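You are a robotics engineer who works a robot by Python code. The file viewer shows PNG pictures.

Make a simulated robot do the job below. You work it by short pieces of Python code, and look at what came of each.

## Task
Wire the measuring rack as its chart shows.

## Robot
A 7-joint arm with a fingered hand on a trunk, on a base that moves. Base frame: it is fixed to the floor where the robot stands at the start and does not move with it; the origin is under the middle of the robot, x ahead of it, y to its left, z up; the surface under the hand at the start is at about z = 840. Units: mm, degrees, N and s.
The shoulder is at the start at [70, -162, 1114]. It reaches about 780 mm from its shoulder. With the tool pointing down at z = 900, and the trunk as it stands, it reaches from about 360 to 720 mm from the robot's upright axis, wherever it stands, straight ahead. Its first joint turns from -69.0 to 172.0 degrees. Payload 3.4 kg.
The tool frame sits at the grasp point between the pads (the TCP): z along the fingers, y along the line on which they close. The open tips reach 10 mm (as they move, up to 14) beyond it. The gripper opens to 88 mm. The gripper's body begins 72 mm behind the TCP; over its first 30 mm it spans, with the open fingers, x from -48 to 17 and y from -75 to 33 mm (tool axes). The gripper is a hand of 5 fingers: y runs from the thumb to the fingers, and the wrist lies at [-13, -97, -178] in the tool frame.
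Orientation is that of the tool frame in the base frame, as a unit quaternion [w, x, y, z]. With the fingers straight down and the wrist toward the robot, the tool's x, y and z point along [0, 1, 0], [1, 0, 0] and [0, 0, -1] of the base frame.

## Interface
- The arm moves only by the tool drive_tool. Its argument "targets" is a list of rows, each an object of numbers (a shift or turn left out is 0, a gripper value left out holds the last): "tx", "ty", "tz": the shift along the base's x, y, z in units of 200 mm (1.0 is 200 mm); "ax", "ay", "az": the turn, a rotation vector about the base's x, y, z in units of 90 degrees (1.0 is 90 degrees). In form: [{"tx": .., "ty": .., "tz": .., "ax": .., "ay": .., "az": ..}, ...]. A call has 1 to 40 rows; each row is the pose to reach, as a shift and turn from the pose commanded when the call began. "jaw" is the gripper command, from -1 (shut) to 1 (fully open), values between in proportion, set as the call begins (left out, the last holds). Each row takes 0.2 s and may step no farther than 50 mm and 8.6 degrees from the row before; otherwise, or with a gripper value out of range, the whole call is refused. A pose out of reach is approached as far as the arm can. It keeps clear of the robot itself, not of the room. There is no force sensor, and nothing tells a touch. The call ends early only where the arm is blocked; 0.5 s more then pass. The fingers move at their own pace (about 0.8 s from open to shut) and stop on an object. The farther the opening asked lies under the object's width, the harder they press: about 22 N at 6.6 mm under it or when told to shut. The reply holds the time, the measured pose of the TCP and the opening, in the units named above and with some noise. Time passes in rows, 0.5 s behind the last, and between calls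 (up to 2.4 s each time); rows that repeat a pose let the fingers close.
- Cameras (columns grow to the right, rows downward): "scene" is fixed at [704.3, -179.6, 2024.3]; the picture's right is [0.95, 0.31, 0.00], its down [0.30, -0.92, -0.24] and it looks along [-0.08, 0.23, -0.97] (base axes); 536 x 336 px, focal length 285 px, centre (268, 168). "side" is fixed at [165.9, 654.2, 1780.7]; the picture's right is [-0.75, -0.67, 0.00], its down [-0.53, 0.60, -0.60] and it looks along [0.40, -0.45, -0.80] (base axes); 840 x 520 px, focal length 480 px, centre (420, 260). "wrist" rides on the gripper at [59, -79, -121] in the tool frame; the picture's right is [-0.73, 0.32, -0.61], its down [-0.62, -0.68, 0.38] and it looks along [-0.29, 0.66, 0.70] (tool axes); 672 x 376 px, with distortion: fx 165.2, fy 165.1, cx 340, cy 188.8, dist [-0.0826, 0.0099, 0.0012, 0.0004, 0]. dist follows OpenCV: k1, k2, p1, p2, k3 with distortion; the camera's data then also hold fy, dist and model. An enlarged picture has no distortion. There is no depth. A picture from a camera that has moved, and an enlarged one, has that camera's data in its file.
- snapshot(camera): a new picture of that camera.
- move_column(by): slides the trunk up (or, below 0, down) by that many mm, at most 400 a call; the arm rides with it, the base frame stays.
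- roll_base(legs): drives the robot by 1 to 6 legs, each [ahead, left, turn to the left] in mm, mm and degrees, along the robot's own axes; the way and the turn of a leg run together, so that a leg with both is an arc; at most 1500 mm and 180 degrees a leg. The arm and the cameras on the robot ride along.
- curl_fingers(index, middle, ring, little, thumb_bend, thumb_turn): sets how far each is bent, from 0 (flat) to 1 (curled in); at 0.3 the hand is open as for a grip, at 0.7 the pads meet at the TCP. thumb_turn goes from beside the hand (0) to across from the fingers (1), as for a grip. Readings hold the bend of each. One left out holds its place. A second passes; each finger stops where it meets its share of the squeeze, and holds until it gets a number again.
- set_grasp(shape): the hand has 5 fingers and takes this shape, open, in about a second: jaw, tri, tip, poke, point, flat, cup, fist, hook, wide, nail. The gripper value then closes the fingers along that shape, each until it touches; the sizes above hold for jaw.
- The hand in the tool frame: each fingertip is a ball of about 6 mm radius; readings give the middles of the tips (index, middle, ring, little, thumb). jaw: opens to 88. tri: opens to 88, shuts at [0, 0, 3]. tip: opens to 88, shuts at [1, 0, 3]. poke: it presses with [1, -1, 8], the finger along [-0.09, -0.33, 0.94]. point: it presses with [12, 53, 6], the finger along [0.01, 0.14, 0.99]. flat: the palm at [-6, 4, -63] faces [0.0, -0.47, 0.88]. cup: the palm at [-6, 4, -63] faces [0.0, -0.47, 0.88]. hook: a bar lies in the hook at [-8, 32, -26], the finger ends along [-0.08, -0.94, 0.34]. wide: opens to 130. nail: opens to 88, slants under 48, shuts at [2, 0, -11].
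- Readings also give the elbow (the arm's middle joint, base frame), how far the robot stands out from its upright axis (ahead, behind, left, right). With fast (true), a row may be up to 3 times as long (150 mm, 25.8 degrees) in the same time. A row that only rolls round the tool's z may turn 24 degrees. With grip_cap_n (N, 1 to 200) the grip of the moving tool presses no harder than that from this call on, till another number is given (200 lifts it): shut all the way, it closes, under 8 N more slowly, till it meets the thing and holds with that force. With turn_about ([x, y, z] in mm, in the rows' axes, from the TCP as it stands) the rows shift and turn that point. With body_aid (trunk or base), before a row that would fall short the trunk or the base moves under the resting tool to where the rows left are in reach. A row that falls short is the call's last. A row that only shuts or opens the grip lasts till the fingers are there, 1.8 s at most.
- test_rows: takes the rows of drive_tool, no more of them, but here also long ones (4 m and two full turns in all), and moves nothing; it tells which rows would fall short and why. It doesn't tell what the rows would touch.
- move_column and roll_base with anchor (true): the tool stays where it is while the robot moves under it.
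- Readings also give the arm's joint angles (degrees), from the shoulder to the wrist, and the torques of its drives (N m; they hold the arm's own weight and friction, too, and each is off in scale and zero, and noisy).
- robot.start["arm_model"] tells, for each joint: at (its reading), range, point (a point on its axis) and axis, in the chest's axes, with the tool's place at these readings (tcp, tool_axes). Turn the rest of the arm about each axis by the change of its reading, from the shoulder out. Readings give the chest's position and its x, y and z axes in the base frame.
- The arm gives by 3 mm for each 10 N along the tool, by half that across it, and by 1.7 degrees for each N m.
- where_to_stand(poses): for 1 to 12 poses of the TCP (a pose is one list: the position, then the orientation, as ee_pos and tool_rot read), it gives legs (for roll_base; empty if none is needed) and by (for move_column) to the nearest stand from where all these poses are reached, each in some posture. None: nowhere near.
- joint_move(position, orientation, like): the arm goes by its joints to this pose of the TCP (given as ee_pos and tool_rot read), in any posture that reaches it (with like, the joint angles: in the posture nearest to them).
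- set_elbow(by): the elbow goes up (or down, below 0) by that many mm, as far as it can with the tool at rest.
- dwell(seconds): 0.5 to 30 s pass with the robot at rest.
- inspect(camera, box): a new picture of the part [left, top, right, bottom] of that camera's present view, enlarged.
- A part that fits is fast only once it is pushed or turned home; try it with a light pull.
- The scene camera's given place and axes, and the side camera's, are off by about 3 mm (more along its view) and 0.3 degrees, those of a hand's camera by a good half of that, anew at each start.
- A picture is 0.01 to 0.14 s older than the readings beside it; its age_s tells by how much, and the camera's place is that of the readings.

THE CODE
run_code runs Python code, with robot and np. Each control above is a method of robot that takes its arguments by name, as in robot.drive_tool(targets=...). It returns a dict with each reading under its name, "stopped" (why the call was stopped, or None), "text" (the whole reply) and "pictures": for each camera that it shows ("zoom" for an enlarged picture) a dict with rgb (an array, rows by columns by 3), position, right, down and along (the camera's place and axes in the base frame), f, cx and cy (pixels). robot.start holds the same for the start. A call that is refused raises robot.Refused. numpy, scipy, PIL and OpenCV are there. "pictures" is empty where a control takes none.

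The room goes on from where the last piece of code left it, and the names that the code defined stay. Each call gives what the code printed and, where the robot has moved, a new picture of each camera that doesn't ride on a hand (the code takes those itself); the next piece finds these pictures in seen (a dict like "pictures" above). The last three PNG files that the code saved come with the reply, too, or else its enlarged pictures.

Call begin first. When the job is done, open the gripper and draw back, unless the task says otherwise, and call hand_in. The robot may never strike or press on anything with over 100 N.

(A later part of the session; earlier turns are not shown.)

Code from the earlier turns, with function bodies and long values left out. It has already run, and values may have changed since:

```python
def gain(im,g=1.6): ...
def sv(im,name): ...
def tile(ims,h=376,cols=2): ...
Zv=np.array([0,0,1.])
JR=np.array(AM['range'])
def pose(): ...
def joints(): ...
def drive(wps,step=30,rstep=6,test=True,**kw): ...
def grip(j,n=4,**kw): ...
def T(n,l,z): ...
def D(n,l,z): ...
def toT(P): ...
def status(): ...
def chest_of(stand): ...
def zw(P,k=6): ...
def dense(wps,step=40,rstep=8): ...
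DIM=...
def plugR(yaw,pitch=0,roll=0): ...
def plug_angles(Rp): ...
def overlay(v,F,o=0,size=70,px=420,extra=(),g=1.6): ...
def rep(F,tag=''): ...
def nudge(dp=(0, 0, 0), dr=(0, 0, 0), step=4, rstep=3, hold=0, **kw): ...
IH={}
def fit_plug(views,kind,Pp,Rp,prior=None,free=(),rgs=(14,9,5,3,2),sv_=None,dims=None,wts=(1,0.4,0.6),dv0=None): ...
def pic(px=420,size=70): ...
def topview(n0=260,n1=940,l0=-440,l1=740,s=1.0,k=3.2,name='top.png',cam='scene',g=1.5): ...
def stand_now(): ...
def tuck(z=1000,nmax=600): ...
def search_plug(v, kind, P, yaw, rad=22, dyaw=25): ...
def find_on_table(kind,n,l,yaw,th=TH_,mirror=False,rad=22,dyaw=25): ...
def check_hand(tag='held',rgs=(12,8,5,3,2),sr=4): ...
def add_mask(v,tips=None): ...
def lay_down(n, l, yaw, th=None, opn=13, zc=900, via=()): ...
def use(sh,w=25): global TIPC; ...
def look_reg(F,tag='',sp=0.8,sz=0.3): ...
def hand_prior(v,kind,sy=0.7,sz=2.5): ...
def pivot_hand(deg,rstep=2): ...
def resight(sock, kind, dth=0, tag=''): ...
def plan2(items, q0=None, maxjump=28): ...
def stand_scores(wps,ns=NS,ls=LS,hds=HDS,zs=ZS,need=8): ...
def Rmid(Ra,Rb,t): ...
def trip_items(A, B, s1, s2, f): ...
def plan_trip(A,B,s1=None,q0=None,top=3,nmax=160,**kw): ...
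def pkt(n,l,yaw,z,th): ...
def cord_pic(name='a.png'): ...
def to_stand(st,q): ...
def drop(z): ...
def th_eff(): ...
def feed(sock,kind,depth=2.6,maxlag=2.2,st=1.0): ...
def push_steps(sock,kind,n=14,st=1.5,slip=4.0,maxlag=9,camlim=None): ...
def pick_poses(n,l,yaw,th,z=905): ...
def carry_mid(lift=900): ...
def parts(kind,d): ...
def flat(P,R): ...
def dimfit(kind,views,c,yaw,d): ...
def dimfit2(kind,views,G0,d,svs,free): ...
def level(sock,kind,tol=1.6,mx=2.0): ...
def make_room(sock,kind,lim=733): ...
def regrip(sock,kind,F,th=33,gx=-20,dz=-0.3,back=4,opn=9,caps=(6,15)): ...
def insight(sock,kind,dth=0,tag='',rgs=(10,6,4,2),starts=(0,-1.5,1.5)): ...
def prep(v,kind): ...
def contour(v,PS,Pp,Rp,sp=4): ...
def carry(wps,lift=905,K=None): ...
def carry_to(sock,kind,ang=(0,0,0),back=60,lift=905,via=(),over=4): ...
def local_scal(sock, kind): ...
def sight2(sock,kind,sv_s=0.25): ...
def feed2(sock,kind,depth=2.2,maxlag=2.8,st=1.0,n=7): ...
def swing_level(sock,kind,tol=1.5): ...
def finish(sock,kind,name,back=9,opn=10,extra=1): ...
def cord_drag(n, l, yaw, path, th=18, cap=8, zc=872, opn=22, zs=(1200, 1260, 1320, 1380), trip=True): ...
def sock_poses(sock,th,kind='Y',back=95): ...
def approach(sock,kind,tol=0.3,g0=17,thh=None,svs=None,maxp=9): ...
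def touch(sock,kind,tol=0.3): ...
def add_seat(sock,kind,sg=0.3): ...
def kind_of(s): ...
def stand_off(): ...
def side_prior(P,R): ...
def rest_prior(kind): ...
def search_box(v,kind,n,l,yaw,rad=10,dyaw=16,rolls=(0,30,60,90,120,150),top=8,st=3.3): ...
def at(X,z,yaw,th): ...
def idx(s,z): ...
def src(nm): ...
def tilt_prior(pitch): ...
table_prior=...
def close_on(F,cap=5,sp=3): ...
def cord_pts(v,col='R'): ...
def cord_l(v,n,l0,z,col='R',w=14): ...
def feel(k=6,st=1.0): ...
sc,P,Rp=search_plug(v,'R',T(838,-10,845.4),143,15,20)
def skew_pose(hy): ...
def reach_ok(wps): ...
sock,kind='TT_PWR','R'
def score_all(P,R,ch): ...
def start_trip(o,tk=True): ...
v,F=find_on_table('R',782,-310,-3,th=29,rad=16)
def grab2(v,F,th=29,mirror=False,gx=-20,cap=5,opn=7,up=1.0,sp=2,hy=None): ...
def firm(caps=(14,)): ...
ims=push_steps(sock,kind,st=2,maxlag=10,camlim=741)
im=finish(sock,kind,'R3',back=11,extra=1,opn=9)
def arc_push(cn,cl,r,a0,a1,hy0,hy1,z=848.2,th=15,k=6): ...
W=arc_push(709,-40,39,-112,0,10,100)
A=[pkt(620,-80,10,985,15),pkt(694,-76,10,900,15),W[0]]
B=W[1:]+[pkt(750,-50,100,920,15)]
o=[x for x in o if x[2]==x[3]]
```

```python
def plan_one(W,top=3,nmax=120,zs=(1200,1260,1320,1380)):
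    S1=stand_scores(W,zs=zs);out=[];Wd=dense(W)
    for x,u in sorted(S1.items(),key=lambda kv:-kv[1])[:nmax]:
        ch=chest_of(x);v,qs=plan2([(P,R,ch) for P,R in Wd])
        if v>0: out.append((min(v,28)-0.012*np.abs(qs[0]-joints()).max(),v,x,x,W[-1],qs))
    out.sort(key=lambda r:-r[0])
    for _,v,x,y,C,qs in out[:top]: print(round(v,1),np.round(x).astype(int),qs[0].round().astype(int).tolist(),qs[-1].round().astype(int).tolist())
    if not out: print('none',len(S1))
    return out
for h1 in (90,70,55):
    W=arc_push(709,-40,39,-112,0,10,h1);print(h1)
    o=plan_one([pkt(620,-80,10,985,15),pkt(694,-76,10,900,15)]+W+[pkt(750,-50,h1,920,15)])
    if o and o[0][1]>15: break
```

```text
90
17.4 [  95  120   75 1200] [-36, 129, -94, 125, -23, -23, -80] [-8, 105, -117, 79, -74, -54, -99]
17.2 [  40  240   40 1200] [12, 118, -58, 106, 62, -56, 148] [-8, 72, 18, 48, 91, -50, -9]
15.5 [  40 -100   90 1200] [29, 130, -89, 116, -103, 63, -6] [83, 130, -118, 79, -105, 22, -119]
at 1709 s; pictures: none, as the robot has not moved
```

```python
for h0,h1 in ((10,70),(10,55),(30,85)):
    W=arc_push(709,-40,39,-112,0,h0,h1);print(h0,h1)
    o=plan_one([pkt(620,-80,h0,985,15),pkt(694,-76,h0,900,15)]+W+[pkt(750,-50,h1,920,15)])
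```

```text
10 70
21.1 [  40   60   60 1200] [7, 125, -62, 119, -111, 59, -9] [63, 108, -101, 86, -126, 29, -83]
21.9 [  40  300   40 1200] [23, 118, -71, 99, 63, -50, 138] [-24, 77, 20, 47, 90, -39, 15]
19.8 [  40 -100   75 1200] [-5, 127, -52, 117, -97, 61, -1] [53, 109, -96, 90, -132, 37, -62]
10 55
23.7 [ -20  -50   75 1200] [3, 123, -64, 103, -96, 57, -16] [1, 105, -66, 70, -106, 24, -60]
22.3 [  95  300   40 1320] [40, 107, -100, 101, -141, 49, -19] [-27, 62, 17, 58, -126, 30, -125]
21.7 [  40   60   60 1200] [7, 125, -62, 119, -111, 59, -9] [2, 109, -62, 88, -132, 27, -42]
30 85
29.6 [  95  120   75 1320] [-4, 107, -108, 116, -6, -44, -123] [-20, 86, -100, 64, -63, -47, -102]
27.5 [  40  240   40 1200] [37, 118, -76, 109, 51, -49, 129] [-15, 73, 20, 53, 89, -45, 2]
25.0 [  40  180   40 1200] [18, 118, -59, 115, 51, -53, 142] [-13, 70, 20, 66, 73, -48, 20]
at 1709 s; pictures: none, as the robot has not moved
```

```python
W=arc_push(709,-40,39,-112,0,10,65)
o=plan_one([pkt(620,-80,10,985,15),pkt(694,-76,10,900,15)]+W+[pkt(750,-50,65,920,15)]);o=[x for x in o if x[5][0][5]>0 and x[5][0][4]<0]
use('nail',22);start_trip(o)
drive([pkt(670,-85,10,930,15),pkt(670,-85,10,890,15)],step=20)
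v=add_mask(zw(T(700,-58,845),4))
FG=fit_plug([v],'G',T(712,-54,845.4)+plugR(-75)[:,0]*15,plugR(-75),prior=table_prior('G',1,3),rgs=(20,14,8,5,3,2));rep(FG)
sc,P,Rp=search_plug(v,'B',T(680,-54,846.3),-103,12,15);FB=fit_plug([v],'B',P,Rp,prior=table_prior('B',1,3),rgs=(12,8,5,3,2));rep(FB)
sv(tile([overlay(v,FG),overlay(v,FB),gain(v['rgb'],1.8)]),'a.png')
```

```text
21.2 [  40   60   60 1200] [7, 125, -62, 119, -111, 59, -9] [61, 107, -100, 87, -129, 33, -76]
20.0 [  40 -100   75 1200] [-5, 127, -52, 117, -97, 61, -1] [1, 111, -65, 90, -135, 27, -34]
21.4 [  40  300   40 1200] [23, 118, -71, 99, 63, -50, 138] [7, 92, -49, 51, 125, -21, 18]
trip [  40   60   60 1200] [  40   60   60 1200] 21
t 1718.3 tcp [620.1 -84.1 972.5] grip 21.9 q [6, 125, -62, 120, -112, 59, -8] base [38. 59. 59.] chest 1203 elbow [ 441.  -99. 1360.]
 [713.65 -69.55 845.08] [-74.6  -0.5   0.3] [(166, 171, 0.05)]
 [675.75 -69.72 844.93] [-104.1   -2.2   -0. ] [(164, 182, 0.09)]
at 1720 s; pictures: scene, side, a.png
```

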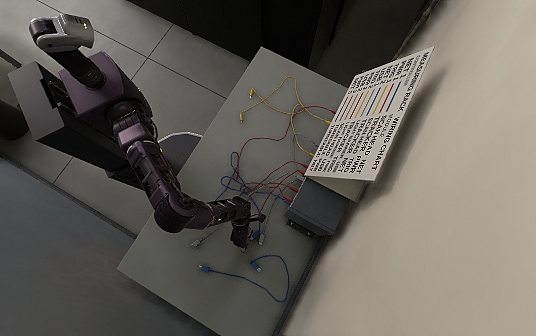

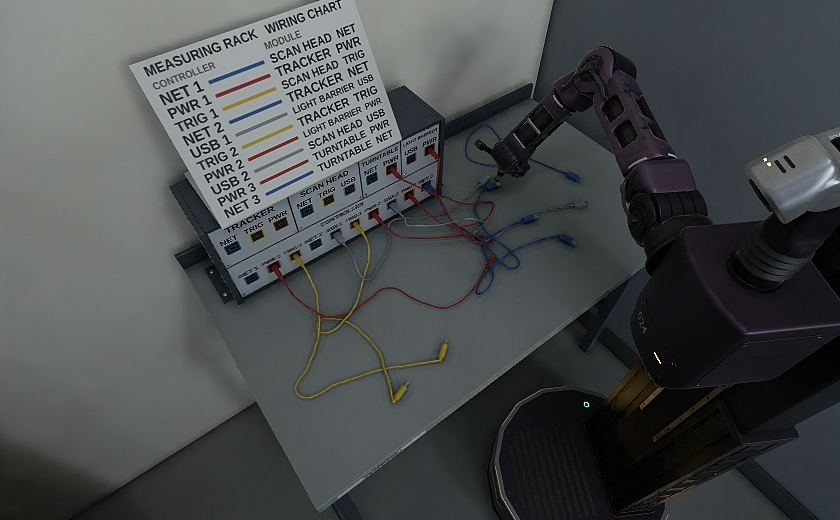

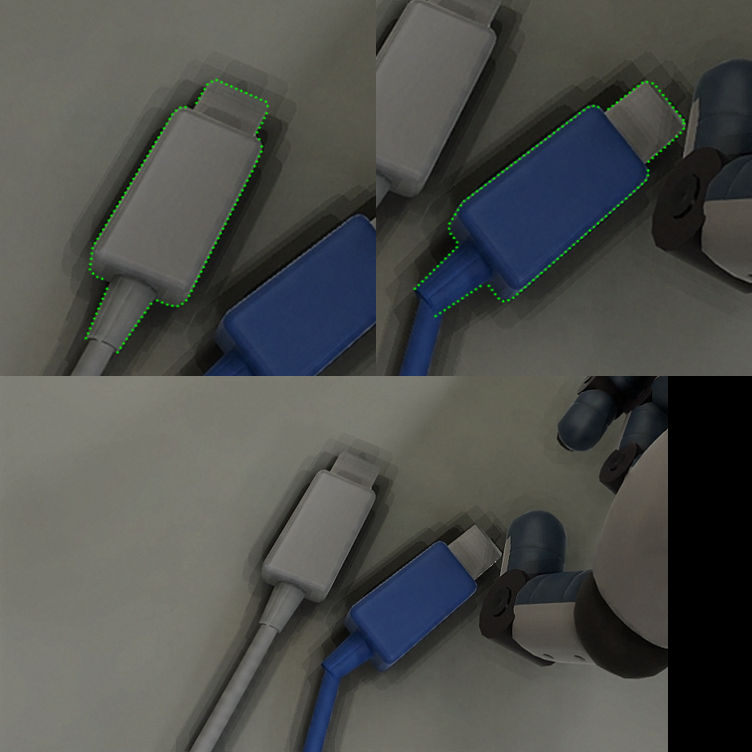

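```python
grip(-1,n=5,grip_cap_n=6)
W=arc_push(706,-41,37,-110.5,-22,10,62,z=848.3,k=7)
drive([(W[0][0]+Zv*25,W[0][1])],step=10);drive([W[0]],step=3)
p,R=pose();ims=[gain(zw(T(705,-60,845),3.5)['rgb'],1.8)]
drive(W[1:4],step=3,rstep=3);ims.append(gain(zw(T(715,-55,845),3.5)['rgb'],1.8));feel(0)
sv(np.vstack(ims),'a.png')
```

```text
0 [720.9 -77.4 845.1] [3.7, 1.9, -11.0] [4.5, -5.9, -12.6] [1.92, 10.34, 2.16, -0.08]
at 1729 s; pictures: scene, side, a.png
```

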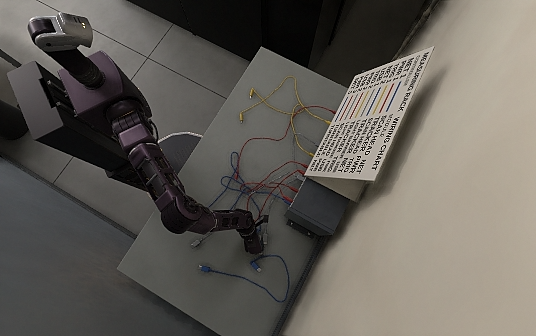

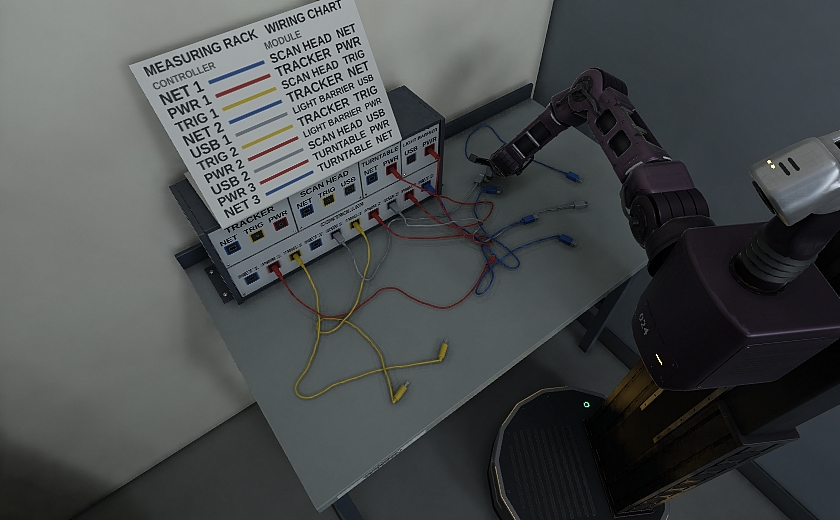

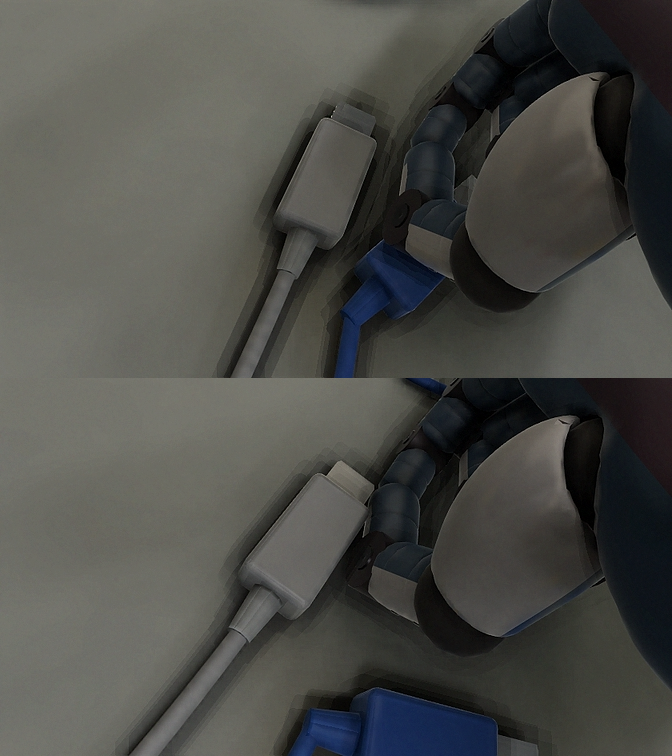

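```python
nudge(D(-4,-2,0),step=3);nudge([0,0,40],step=10)
drive([pkt(680,-110,30,895,15)],step=15)
v=add_mask(zw(T(710,-55,845),3));sv(gain(v['rgb'],1.8),'a.png')
FG=search_box(v,'G',728,-55,-60,rad=14,rolls=(0,));FB=search_box(v,'B',676,-50,-130,rad=12,dyaw=24,rolls=(0,))
sv(tile([overlay(v,FG),overlay(v,FB),gain(v['rgb'],1.8)]),'a.png')
```

```text
found [728.6 -59.1 844.9] [-63.5  -0.    9.1] [(168, 195, 0.29)]
found [661.7 -57.5 844.8] [-132.9   -0.4    1.7] [(180, 203, 0.11)]
at 1732 s; pictures: scene, side, a.png
```

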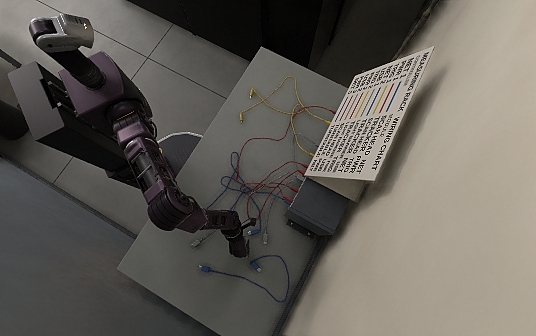

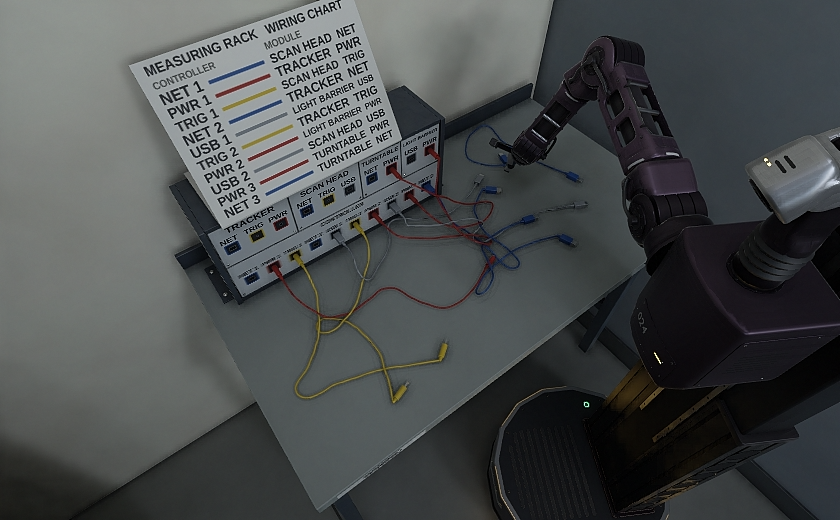

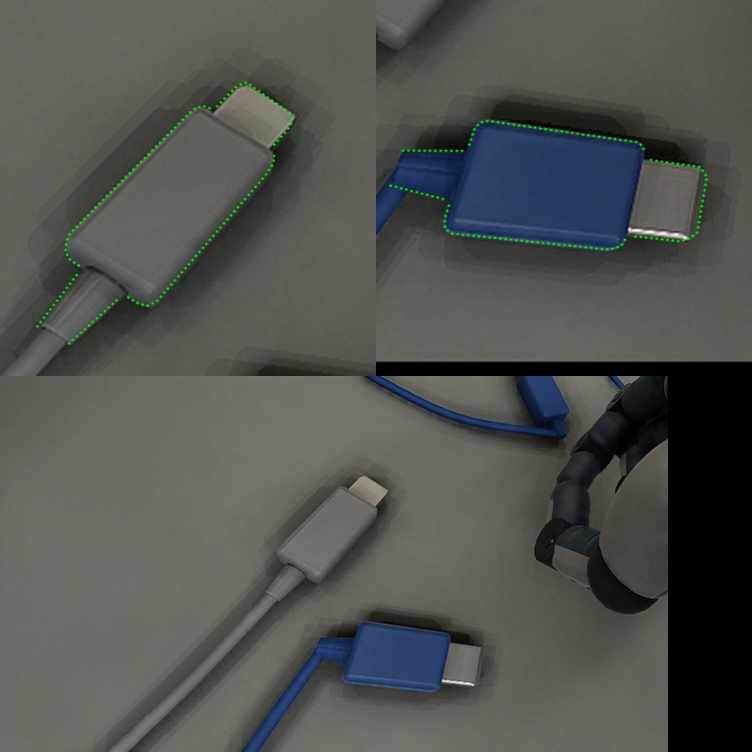

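```python
sock,kind='TT_NET','B';cB=toT(FB['P']-FB['R'][:,0]*20);print(cB)
for hy in (-133,-122):
    A=[pkt(630,-70,hy,985,28),pkt(cB[0],cB[1],hy,900,28),pkt(cB[0],cB[1],hy,847,28),pkt(cB[0],cB[1],hy,900,28),pkt(600,-50,hy+20,930,28)]
    B=[pkt(560,20,-50,990,28)]+sock_poses(sock,27)
    print(hy);o=plan_trip(A,B,nmax=120,zs=(1200,1260,1320,1380))
    if o: break
```

```text
[675.27409743 -42.87794739 844.91199723]
-133
no trip 0 221
-122
no trip 0 221
at 1732 s; pictures: none, as the robot has not moved
```

```python
for h1 in (120,110,100):
    W=[pkt(620,-70,47,985,18),pkt(672,-46,47,900,18),pkt(672,-46,47,847,18),pkt(672,-46,47,875,18),pkt(625,-115,h1,875,18),pkt(625,-115,h1,847,18),pkt(625,-115,h1,920,18)]
    print(h1);o=plan_one(W)
    if o and o[0][1]>20: break
o2=plan_trip(pick_poses(623,-110,h1-180,29),[pkt(560,20,-30,990,28)]+sock_poses(sock,27),nmax=60,zs=(1200,1260,1320,1380))
```

```text
120
26.3 [  95  240   20 1260] [1, 102, -40, 115, 29, -45, 131] [2, 78, -25, 60, 137, -52, -57]
24.7 [  95  240   20 1200] [10, 110, -41, 119, 41, -45, 124] [-25, 82, 9, 68, 130, -55, -47]
22.6 [  95  180   20 1320] [68, 84, -107, 115, 21, -58, 134] [2, 68, -22, 64, 121, -45, -49]
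30.4 [  95  180   75 1320] [  40  300   75 1320] via [ 621. -108.  937.] [-7, 100, -101, 79, -46, 39, 3] [-34, 110, -40, 86, -102, 51, 10]
30.7 [  95  120   75 1320] [  40  300   75 1320] via [ 621. -138.  937.] [-15, 103, -84, 86, -56, 44, 16] [-34, 110, -40, 86, -102, 51, 10]
27.9 [  95  240   60 1260] [ -20  420   60 1260] via [ 651. -138.  937.] [-23, 113, -75, 85, -57, 45, 3] [-39, 114, -28, 72, -96, 48, -15]
at 1732 s; pictures: none, as the robot has not moved
```

```python
for h1 in (105,95):
    W=[pkt(620,-70,47,985,18),pkt(672,-46,47,900,18),pkt(672,-46,47,847,18),pkt(672,-46,47,875,18),pkt(620,-115,h1,875,18),pkt(620,-115,h1,847,18),pkt(620,-115,h1,920,18)]
    print(h1);o=plan_one(W,top=5)
o2=plan_trip(pick_poses(620,-110,-80,29),[pkt(560,20,-30,990,28)]+sock_poses(sock,27),nmax=60,zs=(1200,1260,1320,1380))
```

```text
105
31.0 [  95  240   20 1260] [1, 102, -40, 115, 29, -45, 131] [-24, 67, 17, 73, 106, -48, -28]
26.2 [  95  240    0 1260] [94, 65, -121, 108, 37, -54, 117] [36, 57, -39, 67, 96, -52, -23]
26.1 [  95  300    0 1200] [94, 75, -107, 105, 50, -55, 95] [58, 66, -67, 58, 119, -54, -34]
25.1 [  40  240    0 1200] [98, 60, -114, 97, 51, -56, 104] [60, 55, -62, 55, 106, -55, -25]
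24.6 [  95  240   20 1320] [9, 91, -49, 109, 21, -46, 130] [-5, 74, -25, 62, 140, -34, -51]
95
34.3 [  95  240   20 1320] [9, 91, -49, 109, 21, -46, 130] [-19, 64, 5, 70, 104, -35, -23]
31.5 [  95  300   20 1260] [3, 107, -49, 107, 28, -31, 133] [-27, 69, 18, 64, 113, -45, -30]
28.5 [  40  180   20 1320] [79, 77, -115, 102, 28, -52, 129] [1, 53, 3, 68, 78, -46, -10]
30.9 [  95  240   20 1260] [1, 102, -40, 115, 29, -45, 131] [-36, 71, 19, 80, 104, -35, -13]
28.8 [  40  240   20 1260] [9, 88, -32, 103, 39, -52, 107] [-3, 69, -4, 65, 102, -43, -17]
24.2 [  95  120   75 1200] [ -80  300   75 1200] via [ 620. -114.  895.] [-39, 118, -85, 85, -6, 57, -16] [-42, 111, -31, 46, -71, 56, -39]
23.9 [  95  180   75 1200] [ -80  300   75 1200] via [ 620. -114.  895.] [-33, 111, -97, 77, -3, 57, -24] [-42, 111, -31, 46, -71, 56, -39]
24.2 [  95  120   75 1200] [ -80  365   75 1200] via [ 620. -114.  895.] [-39, 118, -85, 85, -6, 57, -16] [-33, 110, -50, 47, -62, 47, -44]
at 1732 s; pictures: none, as the robot has not moved
```

```python
h1=105;W=[pkt(620,-70,47,985,18),pkt(672,-46,47,900,18),pkt(672,-46,47,847,18),pkt(672,-46,47,875,18),pkt(620,-115,h1,875,18),pkt(620,-115,h1,847,18),pkt(620,-115,h1,920,18)]
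o=plan_one(W,top=1);use('nail',27);start_trip(o)
v,F=find_on_table('B',672,-46.5,-133,th=18,mirror=True,rad=12)
print(reach_ok(W[1:]));sv(overlay(v,F),'a.png');status()
```

```text
31.0 [  95  240   20 1260] [1, 102, -40, 115, 29, -45, 131] [-24, 67, 17, 73, 106, -48, -28]
trip [  95  240   20 1260] [  95  240   20 1260] 31
t 1752.4 tcp [622.1 -69.3 976.2] grip 26.2 q [4, 101, -41, 116, 30, -46, 129] base [ 96. 245.  20.] chest 1262 elbow [ 338. -166. 1304.]
found 0.92 [659.93 -57.3  845.29] [-133.3    0.4    0.1] [(191, 200, 0.09)]
True
t 1754.6 tcp [660.1 -79.5 883.2] grip 26.2 q [4, 80, -37, 96, 25, -44, 114] base [ 96. 245.  20.] chest 1262 elbow [ 344. -159. 1192.]
at 1755 s; pictures: scene, side, a.png
```

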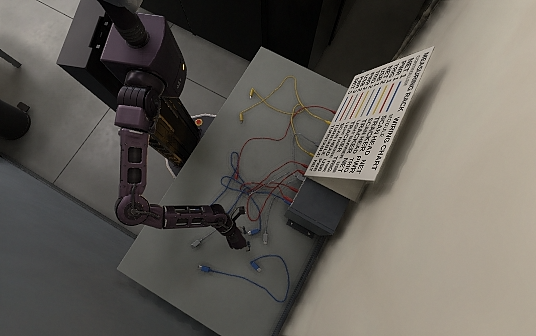

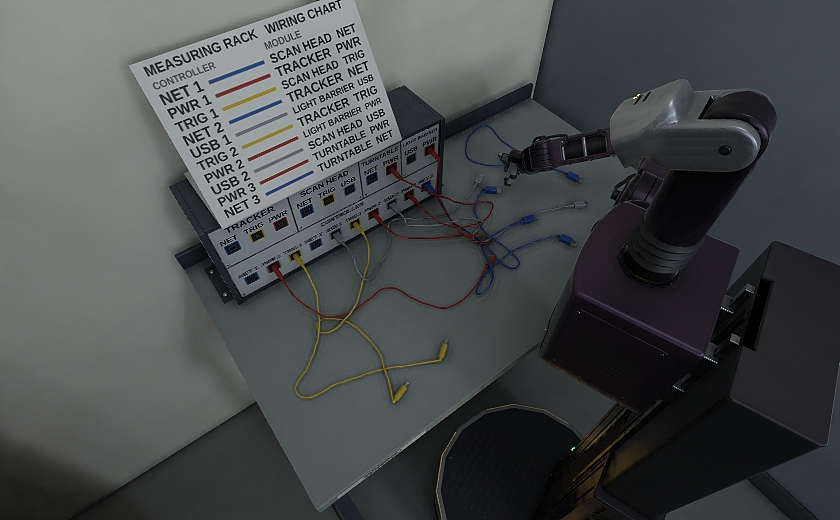

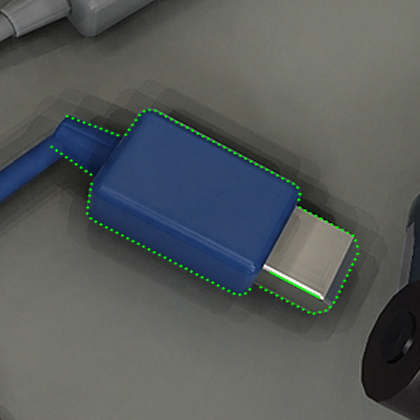

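```python
ims=grab2(v,F,th=18,mirror=True,gx=-14,up=0.5);ims.append(firm((10,)))
drive([pkt(665,-55,50,872,18),pkt(622,-112,105,872,18)],step=8,rstep=4)
IH['a2'],IH['B2']=IH['a'],IH['B'];v,F=check_hand('moved',sr=8);ims.append(overlay(v,F));status()
lay_down(620,-115,105,th=18,opn=9,zc=865);nudge([0,0,30],step=15)
sv(tile(ims),'a.png');sv(gain(zw(T(640,-70,845),2)['rgb'],1.8),'b.png')
```

```text
over axis from tips [14.4  0.9 -3.5] plug [660.9 -57.2 846.1] [-134.4    1.9    0.8] dyaw -0.8 w 24.8 [(68, 193, 0.11)]
at axis from tips [14.3  0.2 -1.3] plug [660.7 -56.6 846.6] [-135.4    0.4   -0.6] dyaw -1.3 w 24.0 [(63, 192, 0.17)]
shut axis from tips [14.   0.  -0.5] plug [659.9 -57.8 847.8] [-134.7    2.2   -0.7] dyaw -0.6 w 13.2 [(61, 192, 0.18)]
held axis from tips [14.3 -0.2 -1.3] plug [660.9 -59.2 855. ] [-133.2   -0.9   -1.5] dyaw 0.8 w 12.9 [(58, 192, 0.19)]
cap10 axis from tips [14.  -0.  -1.4] plug [661.2 -58.7 854.3] [-133.    -2.6   -4.1] dyaw 1.0 w 12.4 [(56, 193, 0.13)]
moved axis from tips [13.7 -0.  -1.3] plug [ 626.6 -125.4  872.2] [-74.4  -0.4  -3.1] dyaw 1.0 w 12.4 [(64, 192, 0.17)]
t 1767.8 tcp [ 622.3 -109.9  862.4] grip 12.4 q [-15, 65, 4, 67, 110, -44, -35] base [ 96. 245.  20.] chest 1260 elbow [ 305. -151. 1127.]
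at 1775 s; pictures: scene, side, a.png, b.png
```

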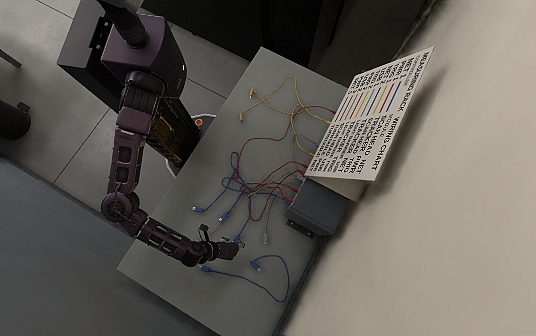

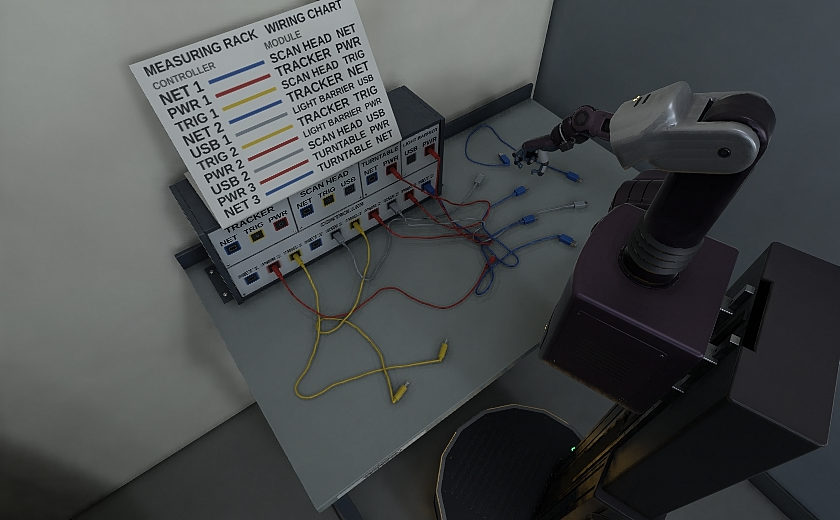

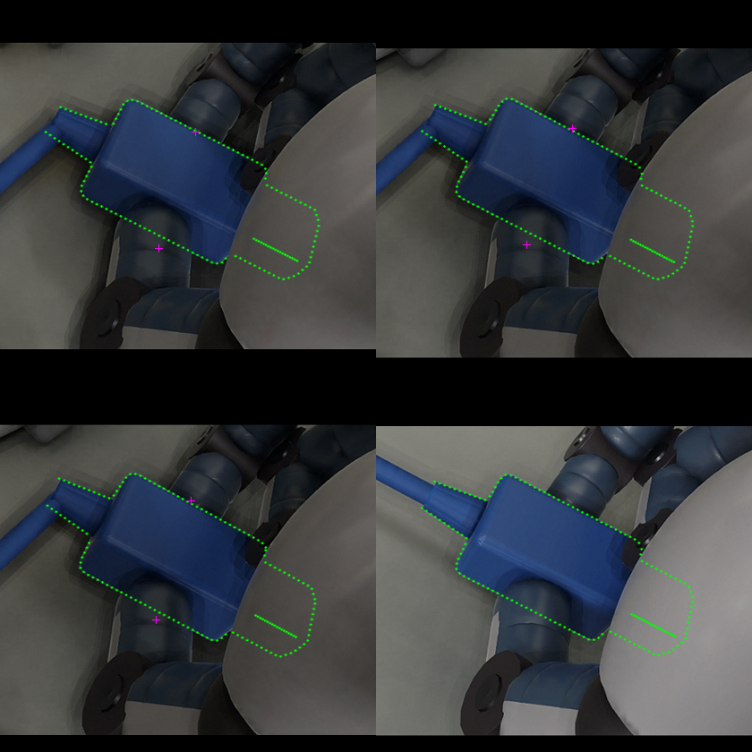

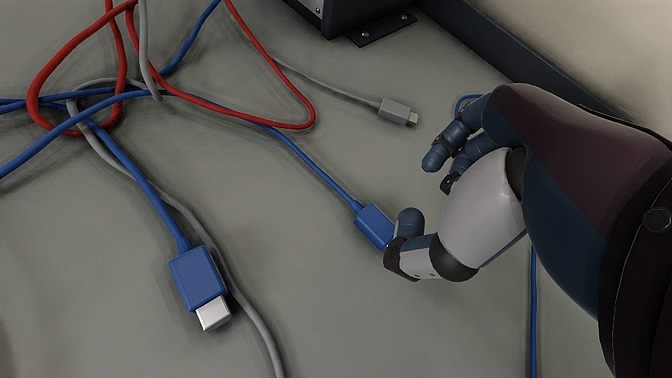

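```python
for tgt,h1 in (((690,-135),116),((690,-135),125)):
    W=[pkt(722,-46,116,900,15),pkt(722,-46,116,847,15),pkt(722,-46,116,875,15),pkt(*tgt,h1,875,15),pkt(*tgt,h1,847,15)]
    print(h1,reach_ok(W),plan2([(P,R,chest_of(stand_now())) for P,R in dense([pose()]+W)],joints())[0])
    o2=plan_trip(pick_poses(tgt[0]-2,tgt[1]+5,h1-180,29)+[pkt(600,-110,h1-170,940,29)],[pkt(560,0,-20,1000,28)]+sock_poses('LB_USB',27),nmax=60,zs=(1200,1260,1320,1380))
o=plan_one([pkt(640,-80,116,985,15)]+W)
```

```text
116 False -99
21.1 [  95    0   90 1200] [ -80  180   90 1200] via [ 670. -148.  960.] [-37, 111, -93, 74, -2, 59, -23] [-5, 102, -85, 38, -52, 50, -49]
18.7 [  95    0   90 1200] [ -20    0   90 1200] via [640. -58. 960.] [-37, 111, -93, 74, -2, 59, -23] [-45, 118, -42, 55, -55, 59, -28]
19.0 [  95    0   90 1200] [ -20  180   90 1200] via [ 640. -148.  960.] [-37, 111, -93, 74, -2, 59, -23] [-2, 117, -88, 71, -68, 41, -27]
125 False -99
27.6 [  95   60   90 1260] [ -20  120   90 1260] via [640. -88. 960.] [-28, 101, -101, 72, -8, 44, -26] [-17, 108, -67, 65, -74, 47, -18]
27.5 [  95   60   90 1260] [ -20   60   90 1260] via [640. -58. 960.] [-28, 101, -101, 72, -8, 44, -26] [-38, 109, -45, 59, -68, 52, -19]
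26.6 [  95  120   75 1260] [ -20  180   75 1260] via [640. -88. 960.] [-28, 108, -81, 75, -37, 46, -9] [-33, 113, -39, 71, -87, 51, -12]
31.7 [  95  120   20 1200] [-6, 88, -3, 102, 97, -43, 6] [37, 68, -54, 59, 122, -47, -45]
30.0 [  95  120   20 1260] [5, 82, -20, 99, 93, -39, 3] [40, 60, -63, 44, 133, -46, -60]
27.0 [  40   60   40 1200] [47, 106, -72, 99, 116, -27, -2] [-6, 68, 2, 54, 113, -52, -44]
at 1775 s; pictures: scene, side
```

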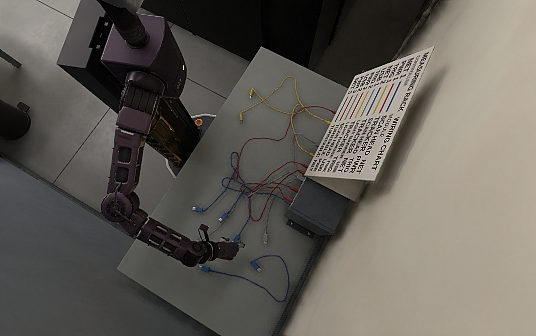

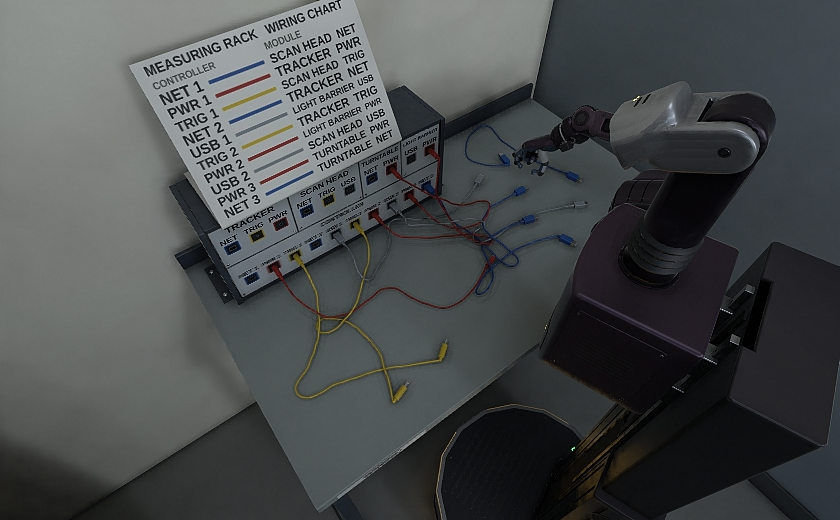

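```python
tgt=(684,-122);h1=130
W=[pkt(722,-46,116,900,15),pkt(722,-46,116,847,15),pkt(722,-46,116,875,15),pkt(*tgt,h1,875,15),pkt(*tgt,h1,847,15)]
o=plan_one([pkt(640,-80,116,985,15)]+W,top=2);start_trip(o)
v,F=find_on_table('G',722,-45.7,-63.5,th=15,mirror=True)
F=search_box(v,'G',722,-45.7,-63.5,rad=8,rolls=(0,));print(reach_ok(W[1:]));sv(overlay(v,F),'a.png');status()
```

```text
31.7 [  95  120   20 1200] [-6, 88, -3, 102, 97, -43, 6] [44, 69, -65, 60, 128, -47, -51]
31.1 [  95  120   20 1260] [5, 82, -20, 99, 93, -39, 3] [41, 60, -64, 45, 133, -48, -62]
trip [  95  120   20 1200] [  95  120   20 1200] 32
t 1783.1 tcp [638.3 -83.8 976.3] grip 26.4 q [-9, 82, 6, 103, 92, -50, 7] base [ 93. 117.  20.] chest 1202 elbow [ 340. -288. 1154.]
found 0.0 [728.31 -59.54 845.77] [-63.8  -0.4   0.3] [(169, 178, 0.16)]
found [728.3 -59.5 845.7] [-63.7  -0.6   0.4] [(170, 178, 0.16)]
True
t 1785.0 tcp [746.7 -67.6 879.9] grip 26.4 q [36, 52, -22, 63, 79, -60, -16] base [ 93. 117.  20.] chest 1202 elbow [ 424. -189. 1060.]
at 1785 s; pictures: scene, side, a.png
```

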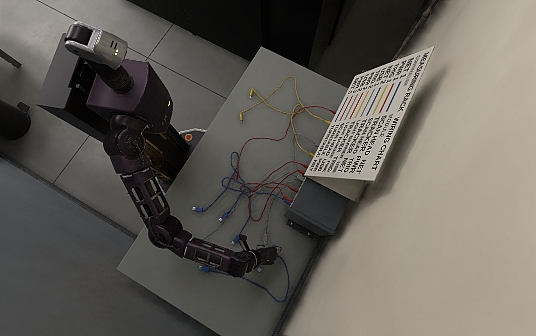

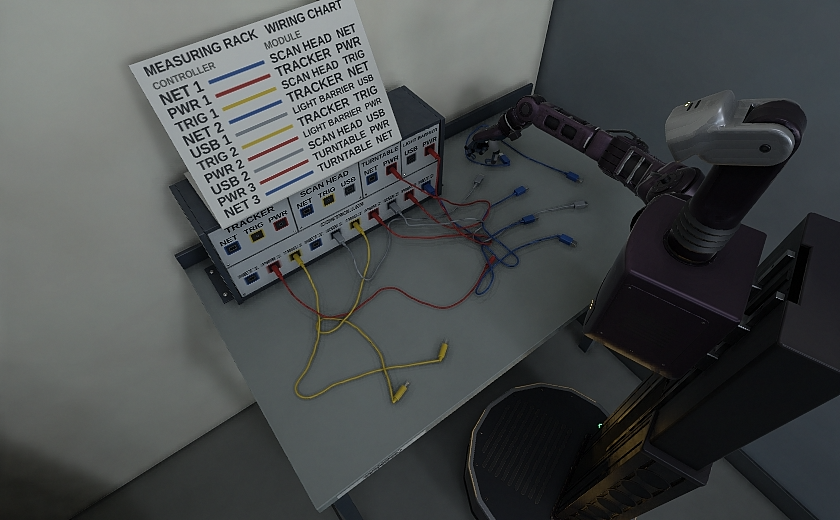

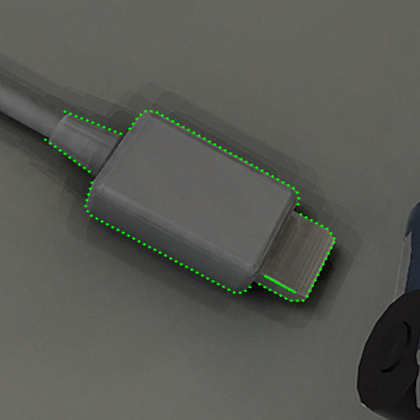

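```python
ims=grab2(v,F,th=15,mirror=True,gx=-14,up=1.0);ims.append(firm((10,)))
drive([pkt(718,-52,117,868,15),pkt(*tgt,h1,868,15)],step=7,rstep=4)
IH['a2'],IH['B2']=IH['a'],IH['B'];v,F=check_hand('moved',sr=8);ims.append(overlay(v,F));status()
lay_down(*tgt,h1,th=15,opn=9,zc=862);nudge([0,0,30],step=15)
sv(tile(ims),'a.png');sv(gain(zw(T(660,-90,845),2)['rgb'],1.8),'b.png')
```

```text
over axis from tips [14.1  0.3 -5. ] plug [728.5 -60.3 846.3] [-63.9  -0.    0.3] dyaw -0.2 w 23.4 [(84, 169, 0.19)]
at axis from tips [13.9 -0.4 -1.1] plug [728.8 -58.9 845.9] [-63.8  -0.    0.1] dyaw -0.2 w 23.4 [(76, 169, 0.18)]
shut axis from tips [13.6 -0.8 -1.1] plug [728.2 -58.8 846.2] [-64.    0.3   0.1] dyaw -0.4 w 13.1 [(65, 169, 0.16)]
held axis from tips [13.5 -1.1 -0.7] plug [726.4 -59.7 856.5] [-64.4   0.9   0.2] dyaw -0.7 w 13.0 [(60, 169, 0.25)]
cap10 axis from tips [13.3 -1.3 -0.5] plug [727.3 -58.9 856.3] [-59.6   0.3  -0. ] dyaw 4.1 w 11.9 [(67, 170, 0.09)]
moved axis from tips [12.8 -1.5 -0.3] plug [ 692.3 -132.6  868.8] [-51.2   1.2  -2.1] dyaw -1.0 w 12.3 [(52, 170, 0.31)]
t 1796.6 tcp [ 684.3 -120.5  859. ] grip 12.3 q [21, 59, -14, 65, 94, -64, -38] base [ 93. 117.  20.] chest 1202 elbow [ 385. -227. 1058.]
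at 1803 s; pictures: scene, side, a.png, b.png
```

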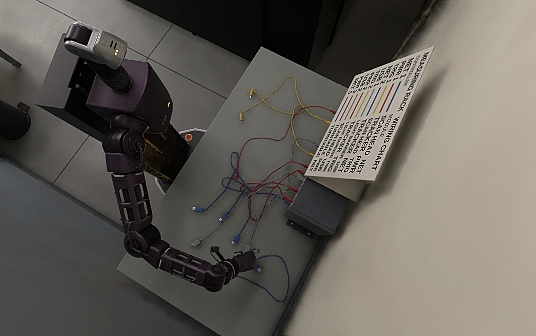

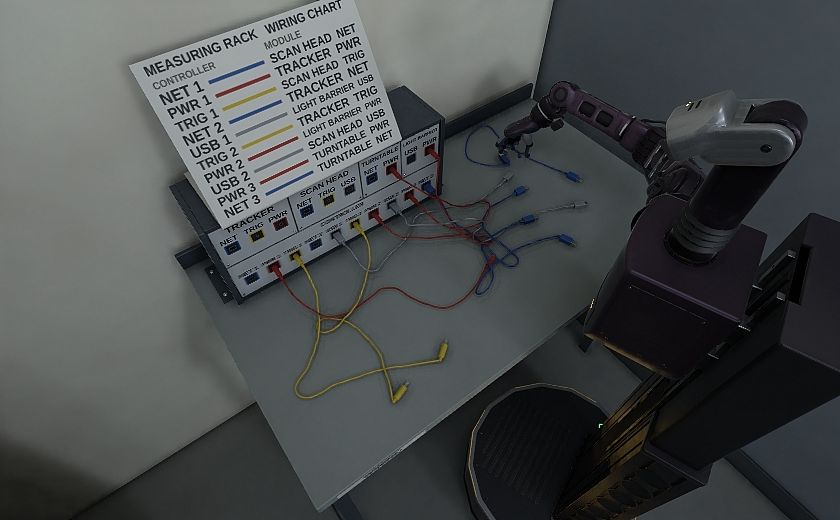

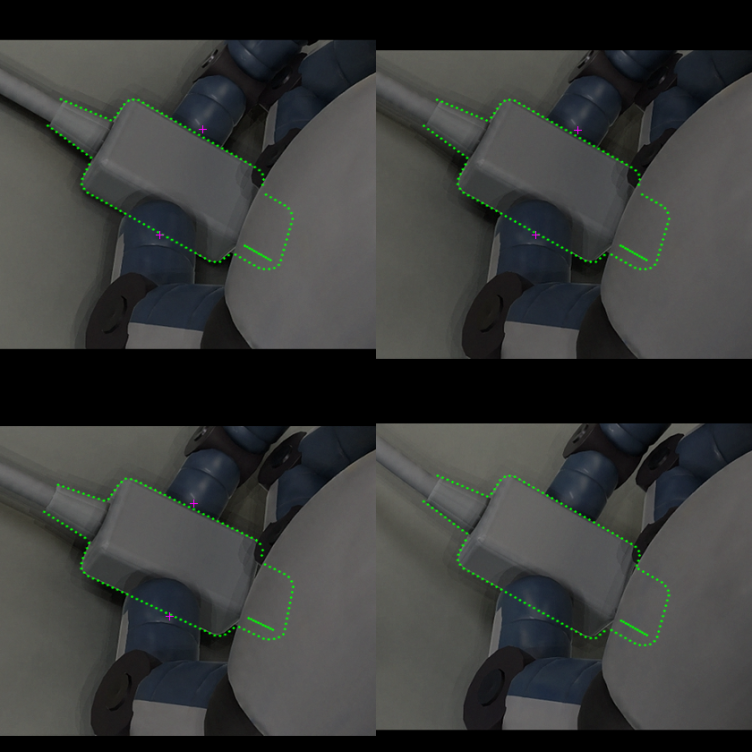

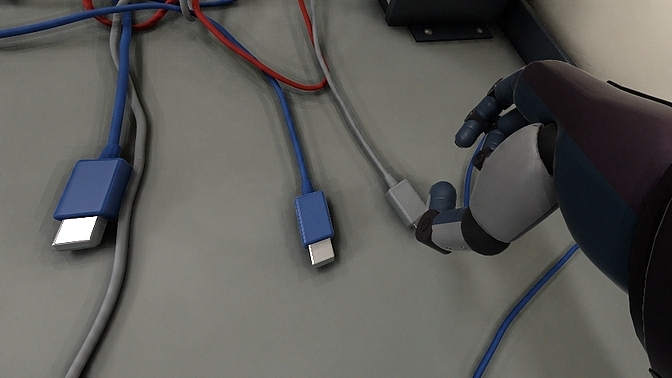

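```python
drive([pkt(690,-170,125,920,15)],step=20)
v=add_mask(zw(T(655,-115,845),3))
FG=search_box(v,'G',686,-123,-52,rad=10,rolls=(0,));FB=search_box(v,'B',622,-113,-75,rad=10,dyaw=8,rolls=(0,))
def rel_corners(F,G,gx=-20):
    c=F['P']+F['R'][:,0]*gx;d=DIM[G['kind']];hw=d.get('w',12)/2
    pts=[G['P']+G['R']@np.array(x) for x in ([d['pl'],6,0],[d['pl'],-6,0],[0,hw,0],[0,-hw,0],[-30,hw,0],[-30,-hw,0],[-41,0,0])]
    Rf=plugR(plug_angles(F['R'])[0]);return np.array([(Rf.T@(x-c))[:2] for x in pts]).round().astype(int).tolist()
print('G seen from B (ahead,left)',rel_corners(FB,FG));print('B seen from G',rel_corners(FG,FB))
tuck(1000,700);stand_off();topview(380,830,-330,450,s=0.7,k=5,name='b.png')
```

```text
found [ 687.  -133.9  845.4] [-76.7   0.    2.5] [(143, 165, 0.25)]
found [ 622.7 -120.6  845.9] [-93.7   0.6  -0.1] [(182, 187, 0.07)]
G seen from B (ahead,left) [[36, 73], [39, 62], [27, 73], [32, 57], [-2, 64], [3, 48], [-10, 53]]
B seen from G [[6, -58], [3, -69], [-5, -51], [-10, -68], [-34, -43], [-39, -59], [-47, -48]]
at 1813 s; pictures: scene, side, b.png
```

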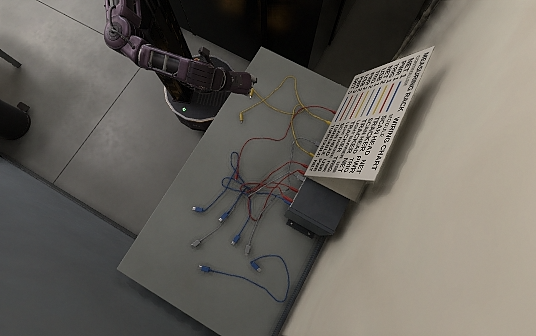

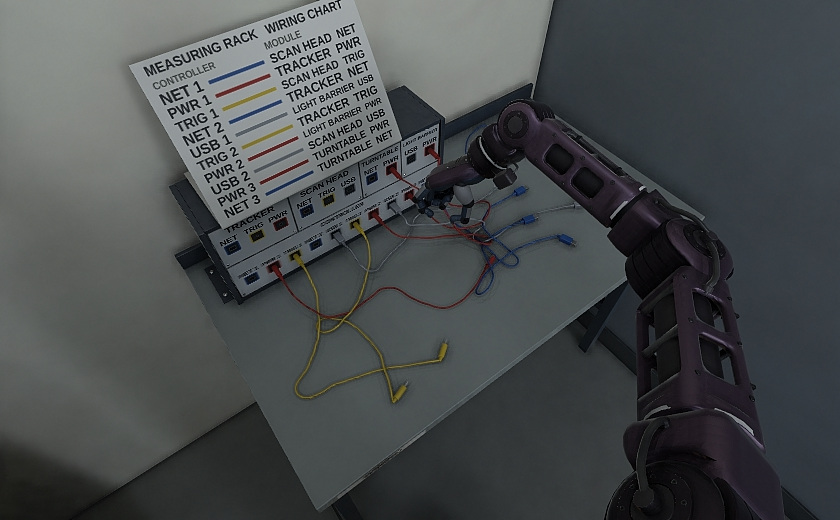

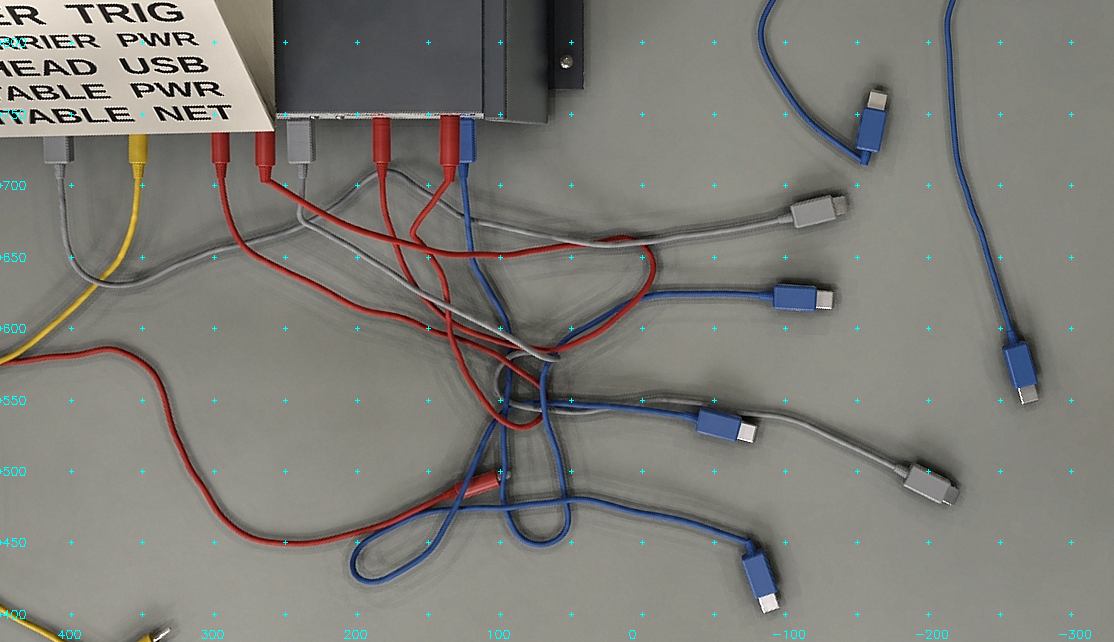

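```python
sock,kind='LB_USB','G'
for hy in (-77,-70):
    o=plan_trip(pick_poses(682.5,-114.5,hy,28)+[pkt(610,-110,hy+15,940,28)],[pkt(570,0,-20,1010,28)]+sock_poses(sock,27),nmax=100,zs=(1140,1200,1260,1320,1380))
    if o and o[0][1]>14: break
print(hy)
```

```text
7.5 [  95    0   90 1200] [  95    0   90 1200] via [592. -58. 965.] [-28, 108, -97, 65, -2, 73, -14] [-23, 129, -48, 95, -75, 58, 3]
8.3 [  95  120   75 1200] [  40  120   75 1200] via [620. -58. 965.] [-29, 110, -85, 63, -16, 70, -13] [-36, 135, -45, 91, -73, 45, -6]
8.2 [  95  120   75 1200] [  95  180   75 1200] via [592. -88. 965.] [-29, 110, -85, 63, -16, 70, -13] [6, 125, -60, 110, -104, 67, 7]
16.3 [  95  120   75 1140] [ -80  300   75 1140] via [ 611. -114.  930.] [-45, 120, -90, 72, 2, 64, -33] [-19, 113, -69, 46, -50, 46, -57]
15.8 [  95  180   75 1140] [ -80  300   75 1140] via [ 611. -114.  930.] [-34, 113, -102, 64, 1, 65, -37] [-19, 113, -69, 46, -50, 46, -57]
16.2 [  95  120   75 1140] [ -80  365   75 1140] via [ 611. -114.  930.] [-45, 120, -90, 72, 2, 64, -33] [0, 108, -85, 36, -51, 46, -67]
-70
at 1813 s; pictures: none, as the robot has not moved
```

```python
print(JR)
for hy,t_ in ((-72,27),(-66,27)):
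    A=[pkt(660,-130,hy+10,960,t_-5),pkt(682.5,-114.5,hy,890,t_),pkt(682.5,-114.5,hy,847,t_),pkt(682.5,-114.5,hy,885,t_),pkt(610,-110,hy+20,930,t_)]
    o=plan_trip(A,[pkt(570,0,-20,1000,28)]+sock_poses(sock,27),nmax=100,zs=(1140,1200,1260,1320,1380));print(hy)
    if o and o[0][1]>19: break
```

```text
[[ -66.  170.]
 [ -23.  147.]
 [-147.  147.]
 [   2.  144.]
 [-164.  164.]
 [ -81.   81.]
 [-172.  172.]]
17.4 [  95  120   75 1140] [ -80  300   75 1140] via [ 612. -113.  919.] [-31, 121, -94, 81, -7, 53, -37] [-19, 113, -69, 46, -50, 46, -57]
17.3 [  95  120   75 1140] [ -80  365   75 1140] via [ 612. -113.  919.] [-31, 121, -94, 81, -7, 53, -37] [-4, 108, -85, 36, -45, 45, -69]
17.1 [  95  120   75 1140] [ -20  420   75 1140] via [ 650. -208.  955.] [-31, 121, -94, 81, -7, 53, -37] [-45, 114, -101, 62, 47, 28, -121]
-72
22.0 [  95   60   90 1140] [ -80  240   90 1140] via [ 612. -113.  919.] [-10, 117, -118, 83, -8, 50, -39] [-39, 104, -107, 37, 21, 46, -85]
21.7 [  95  180   75 1140] [ -80  365   75 1140] via [ 612. -113.  919.] [-19, 116, -108, 77, -10, 47, -45] [-41, 109, -89, 36, 7, 40, -87]
20.4 [  95    0   90 1140] [ -80  240   90 1140] via [ 612. -113.  919.] [-24, 121, -103, 88, -7, 52, -34] [-45, 104, -106, 37, 27, 47, -87]
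-66
at 1813 s; pictures: none, as the robot has not moved
```

```python
hy,t_=-70,27
A=[pkt(660,-130,hy+10,960,t_-5),pkt(682.5,-114.5,hy,890,t_),pkt(682.5,-114.5,hy,847,t_),pkt(682.5,-114.5,hy,885,t_),pkt(610,-110,hy+20,930,t_)]
o=plan_trip(A,[pkt(570,0,-20,1000,28)]+sock_poses(sock,27),nmax=100,zs=(1140,1200,1260))
use('nail',27);start_trip(o)
v,F=find_on_table('G',683.6,-119.3,-70,th=27);F=search_box(v,'G',683.6,-119.3,-77,rad=8,dyaw=8,rolls=(0,));sv(overlay(v,F),'a.png');status()
```

```text
19.5 [  95  120   75 1140] [ -80  365   75 1140] via [ 612. -113.  919.] [-26, 121, -95, 82, -14, 52, -34] [-4, 108, -85, 36, -45, 45, -69]
19.1 [  95  180   75 1140] [ -80  365   75 1140] via [ 612. -113.  919.] [-31, 113, -105, 74, 4, 52, -51] [-4, 108, -85, 36, -45, 45, -69]
18.4 [  95  180   75 1140] [ -80  300   75 1140] via [ 612. -113.  919.] [-31, 113, -105, 74, 4, 52, -51] [-10, 112, -68, 46, -61, 49, -54]
trip [  95  120   75 1140] [ -80  365   75 1140] 19
t 1829.9 tcp [ 665.1 -129.9  947.7] grip 27.2 q [-24, 122, -95, 82, -16, 52, -32] base [ 95. 119.  75.] chest 1142 elbow [ 550.  126. 1268.]
found 0.0 [ 685.56 -132.4   845.33] [-76.9  -0.2   1.8] [(156, 172, 0.11)]
found [ 685.6 -132.4  845.3] [-76.8  -0.1   1.9] [(156, 172, 0.1)]
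t 1831.9 tcp [663.  -95.6 883.8] grip 27.2 q [-36, 114, -78, 78, -18, 56, -12] base [ 95. 119.  75.] chest 1142 elbow [ 570.  137. 1220.]
at 1832 s; pictures: scene, side, a.png
```

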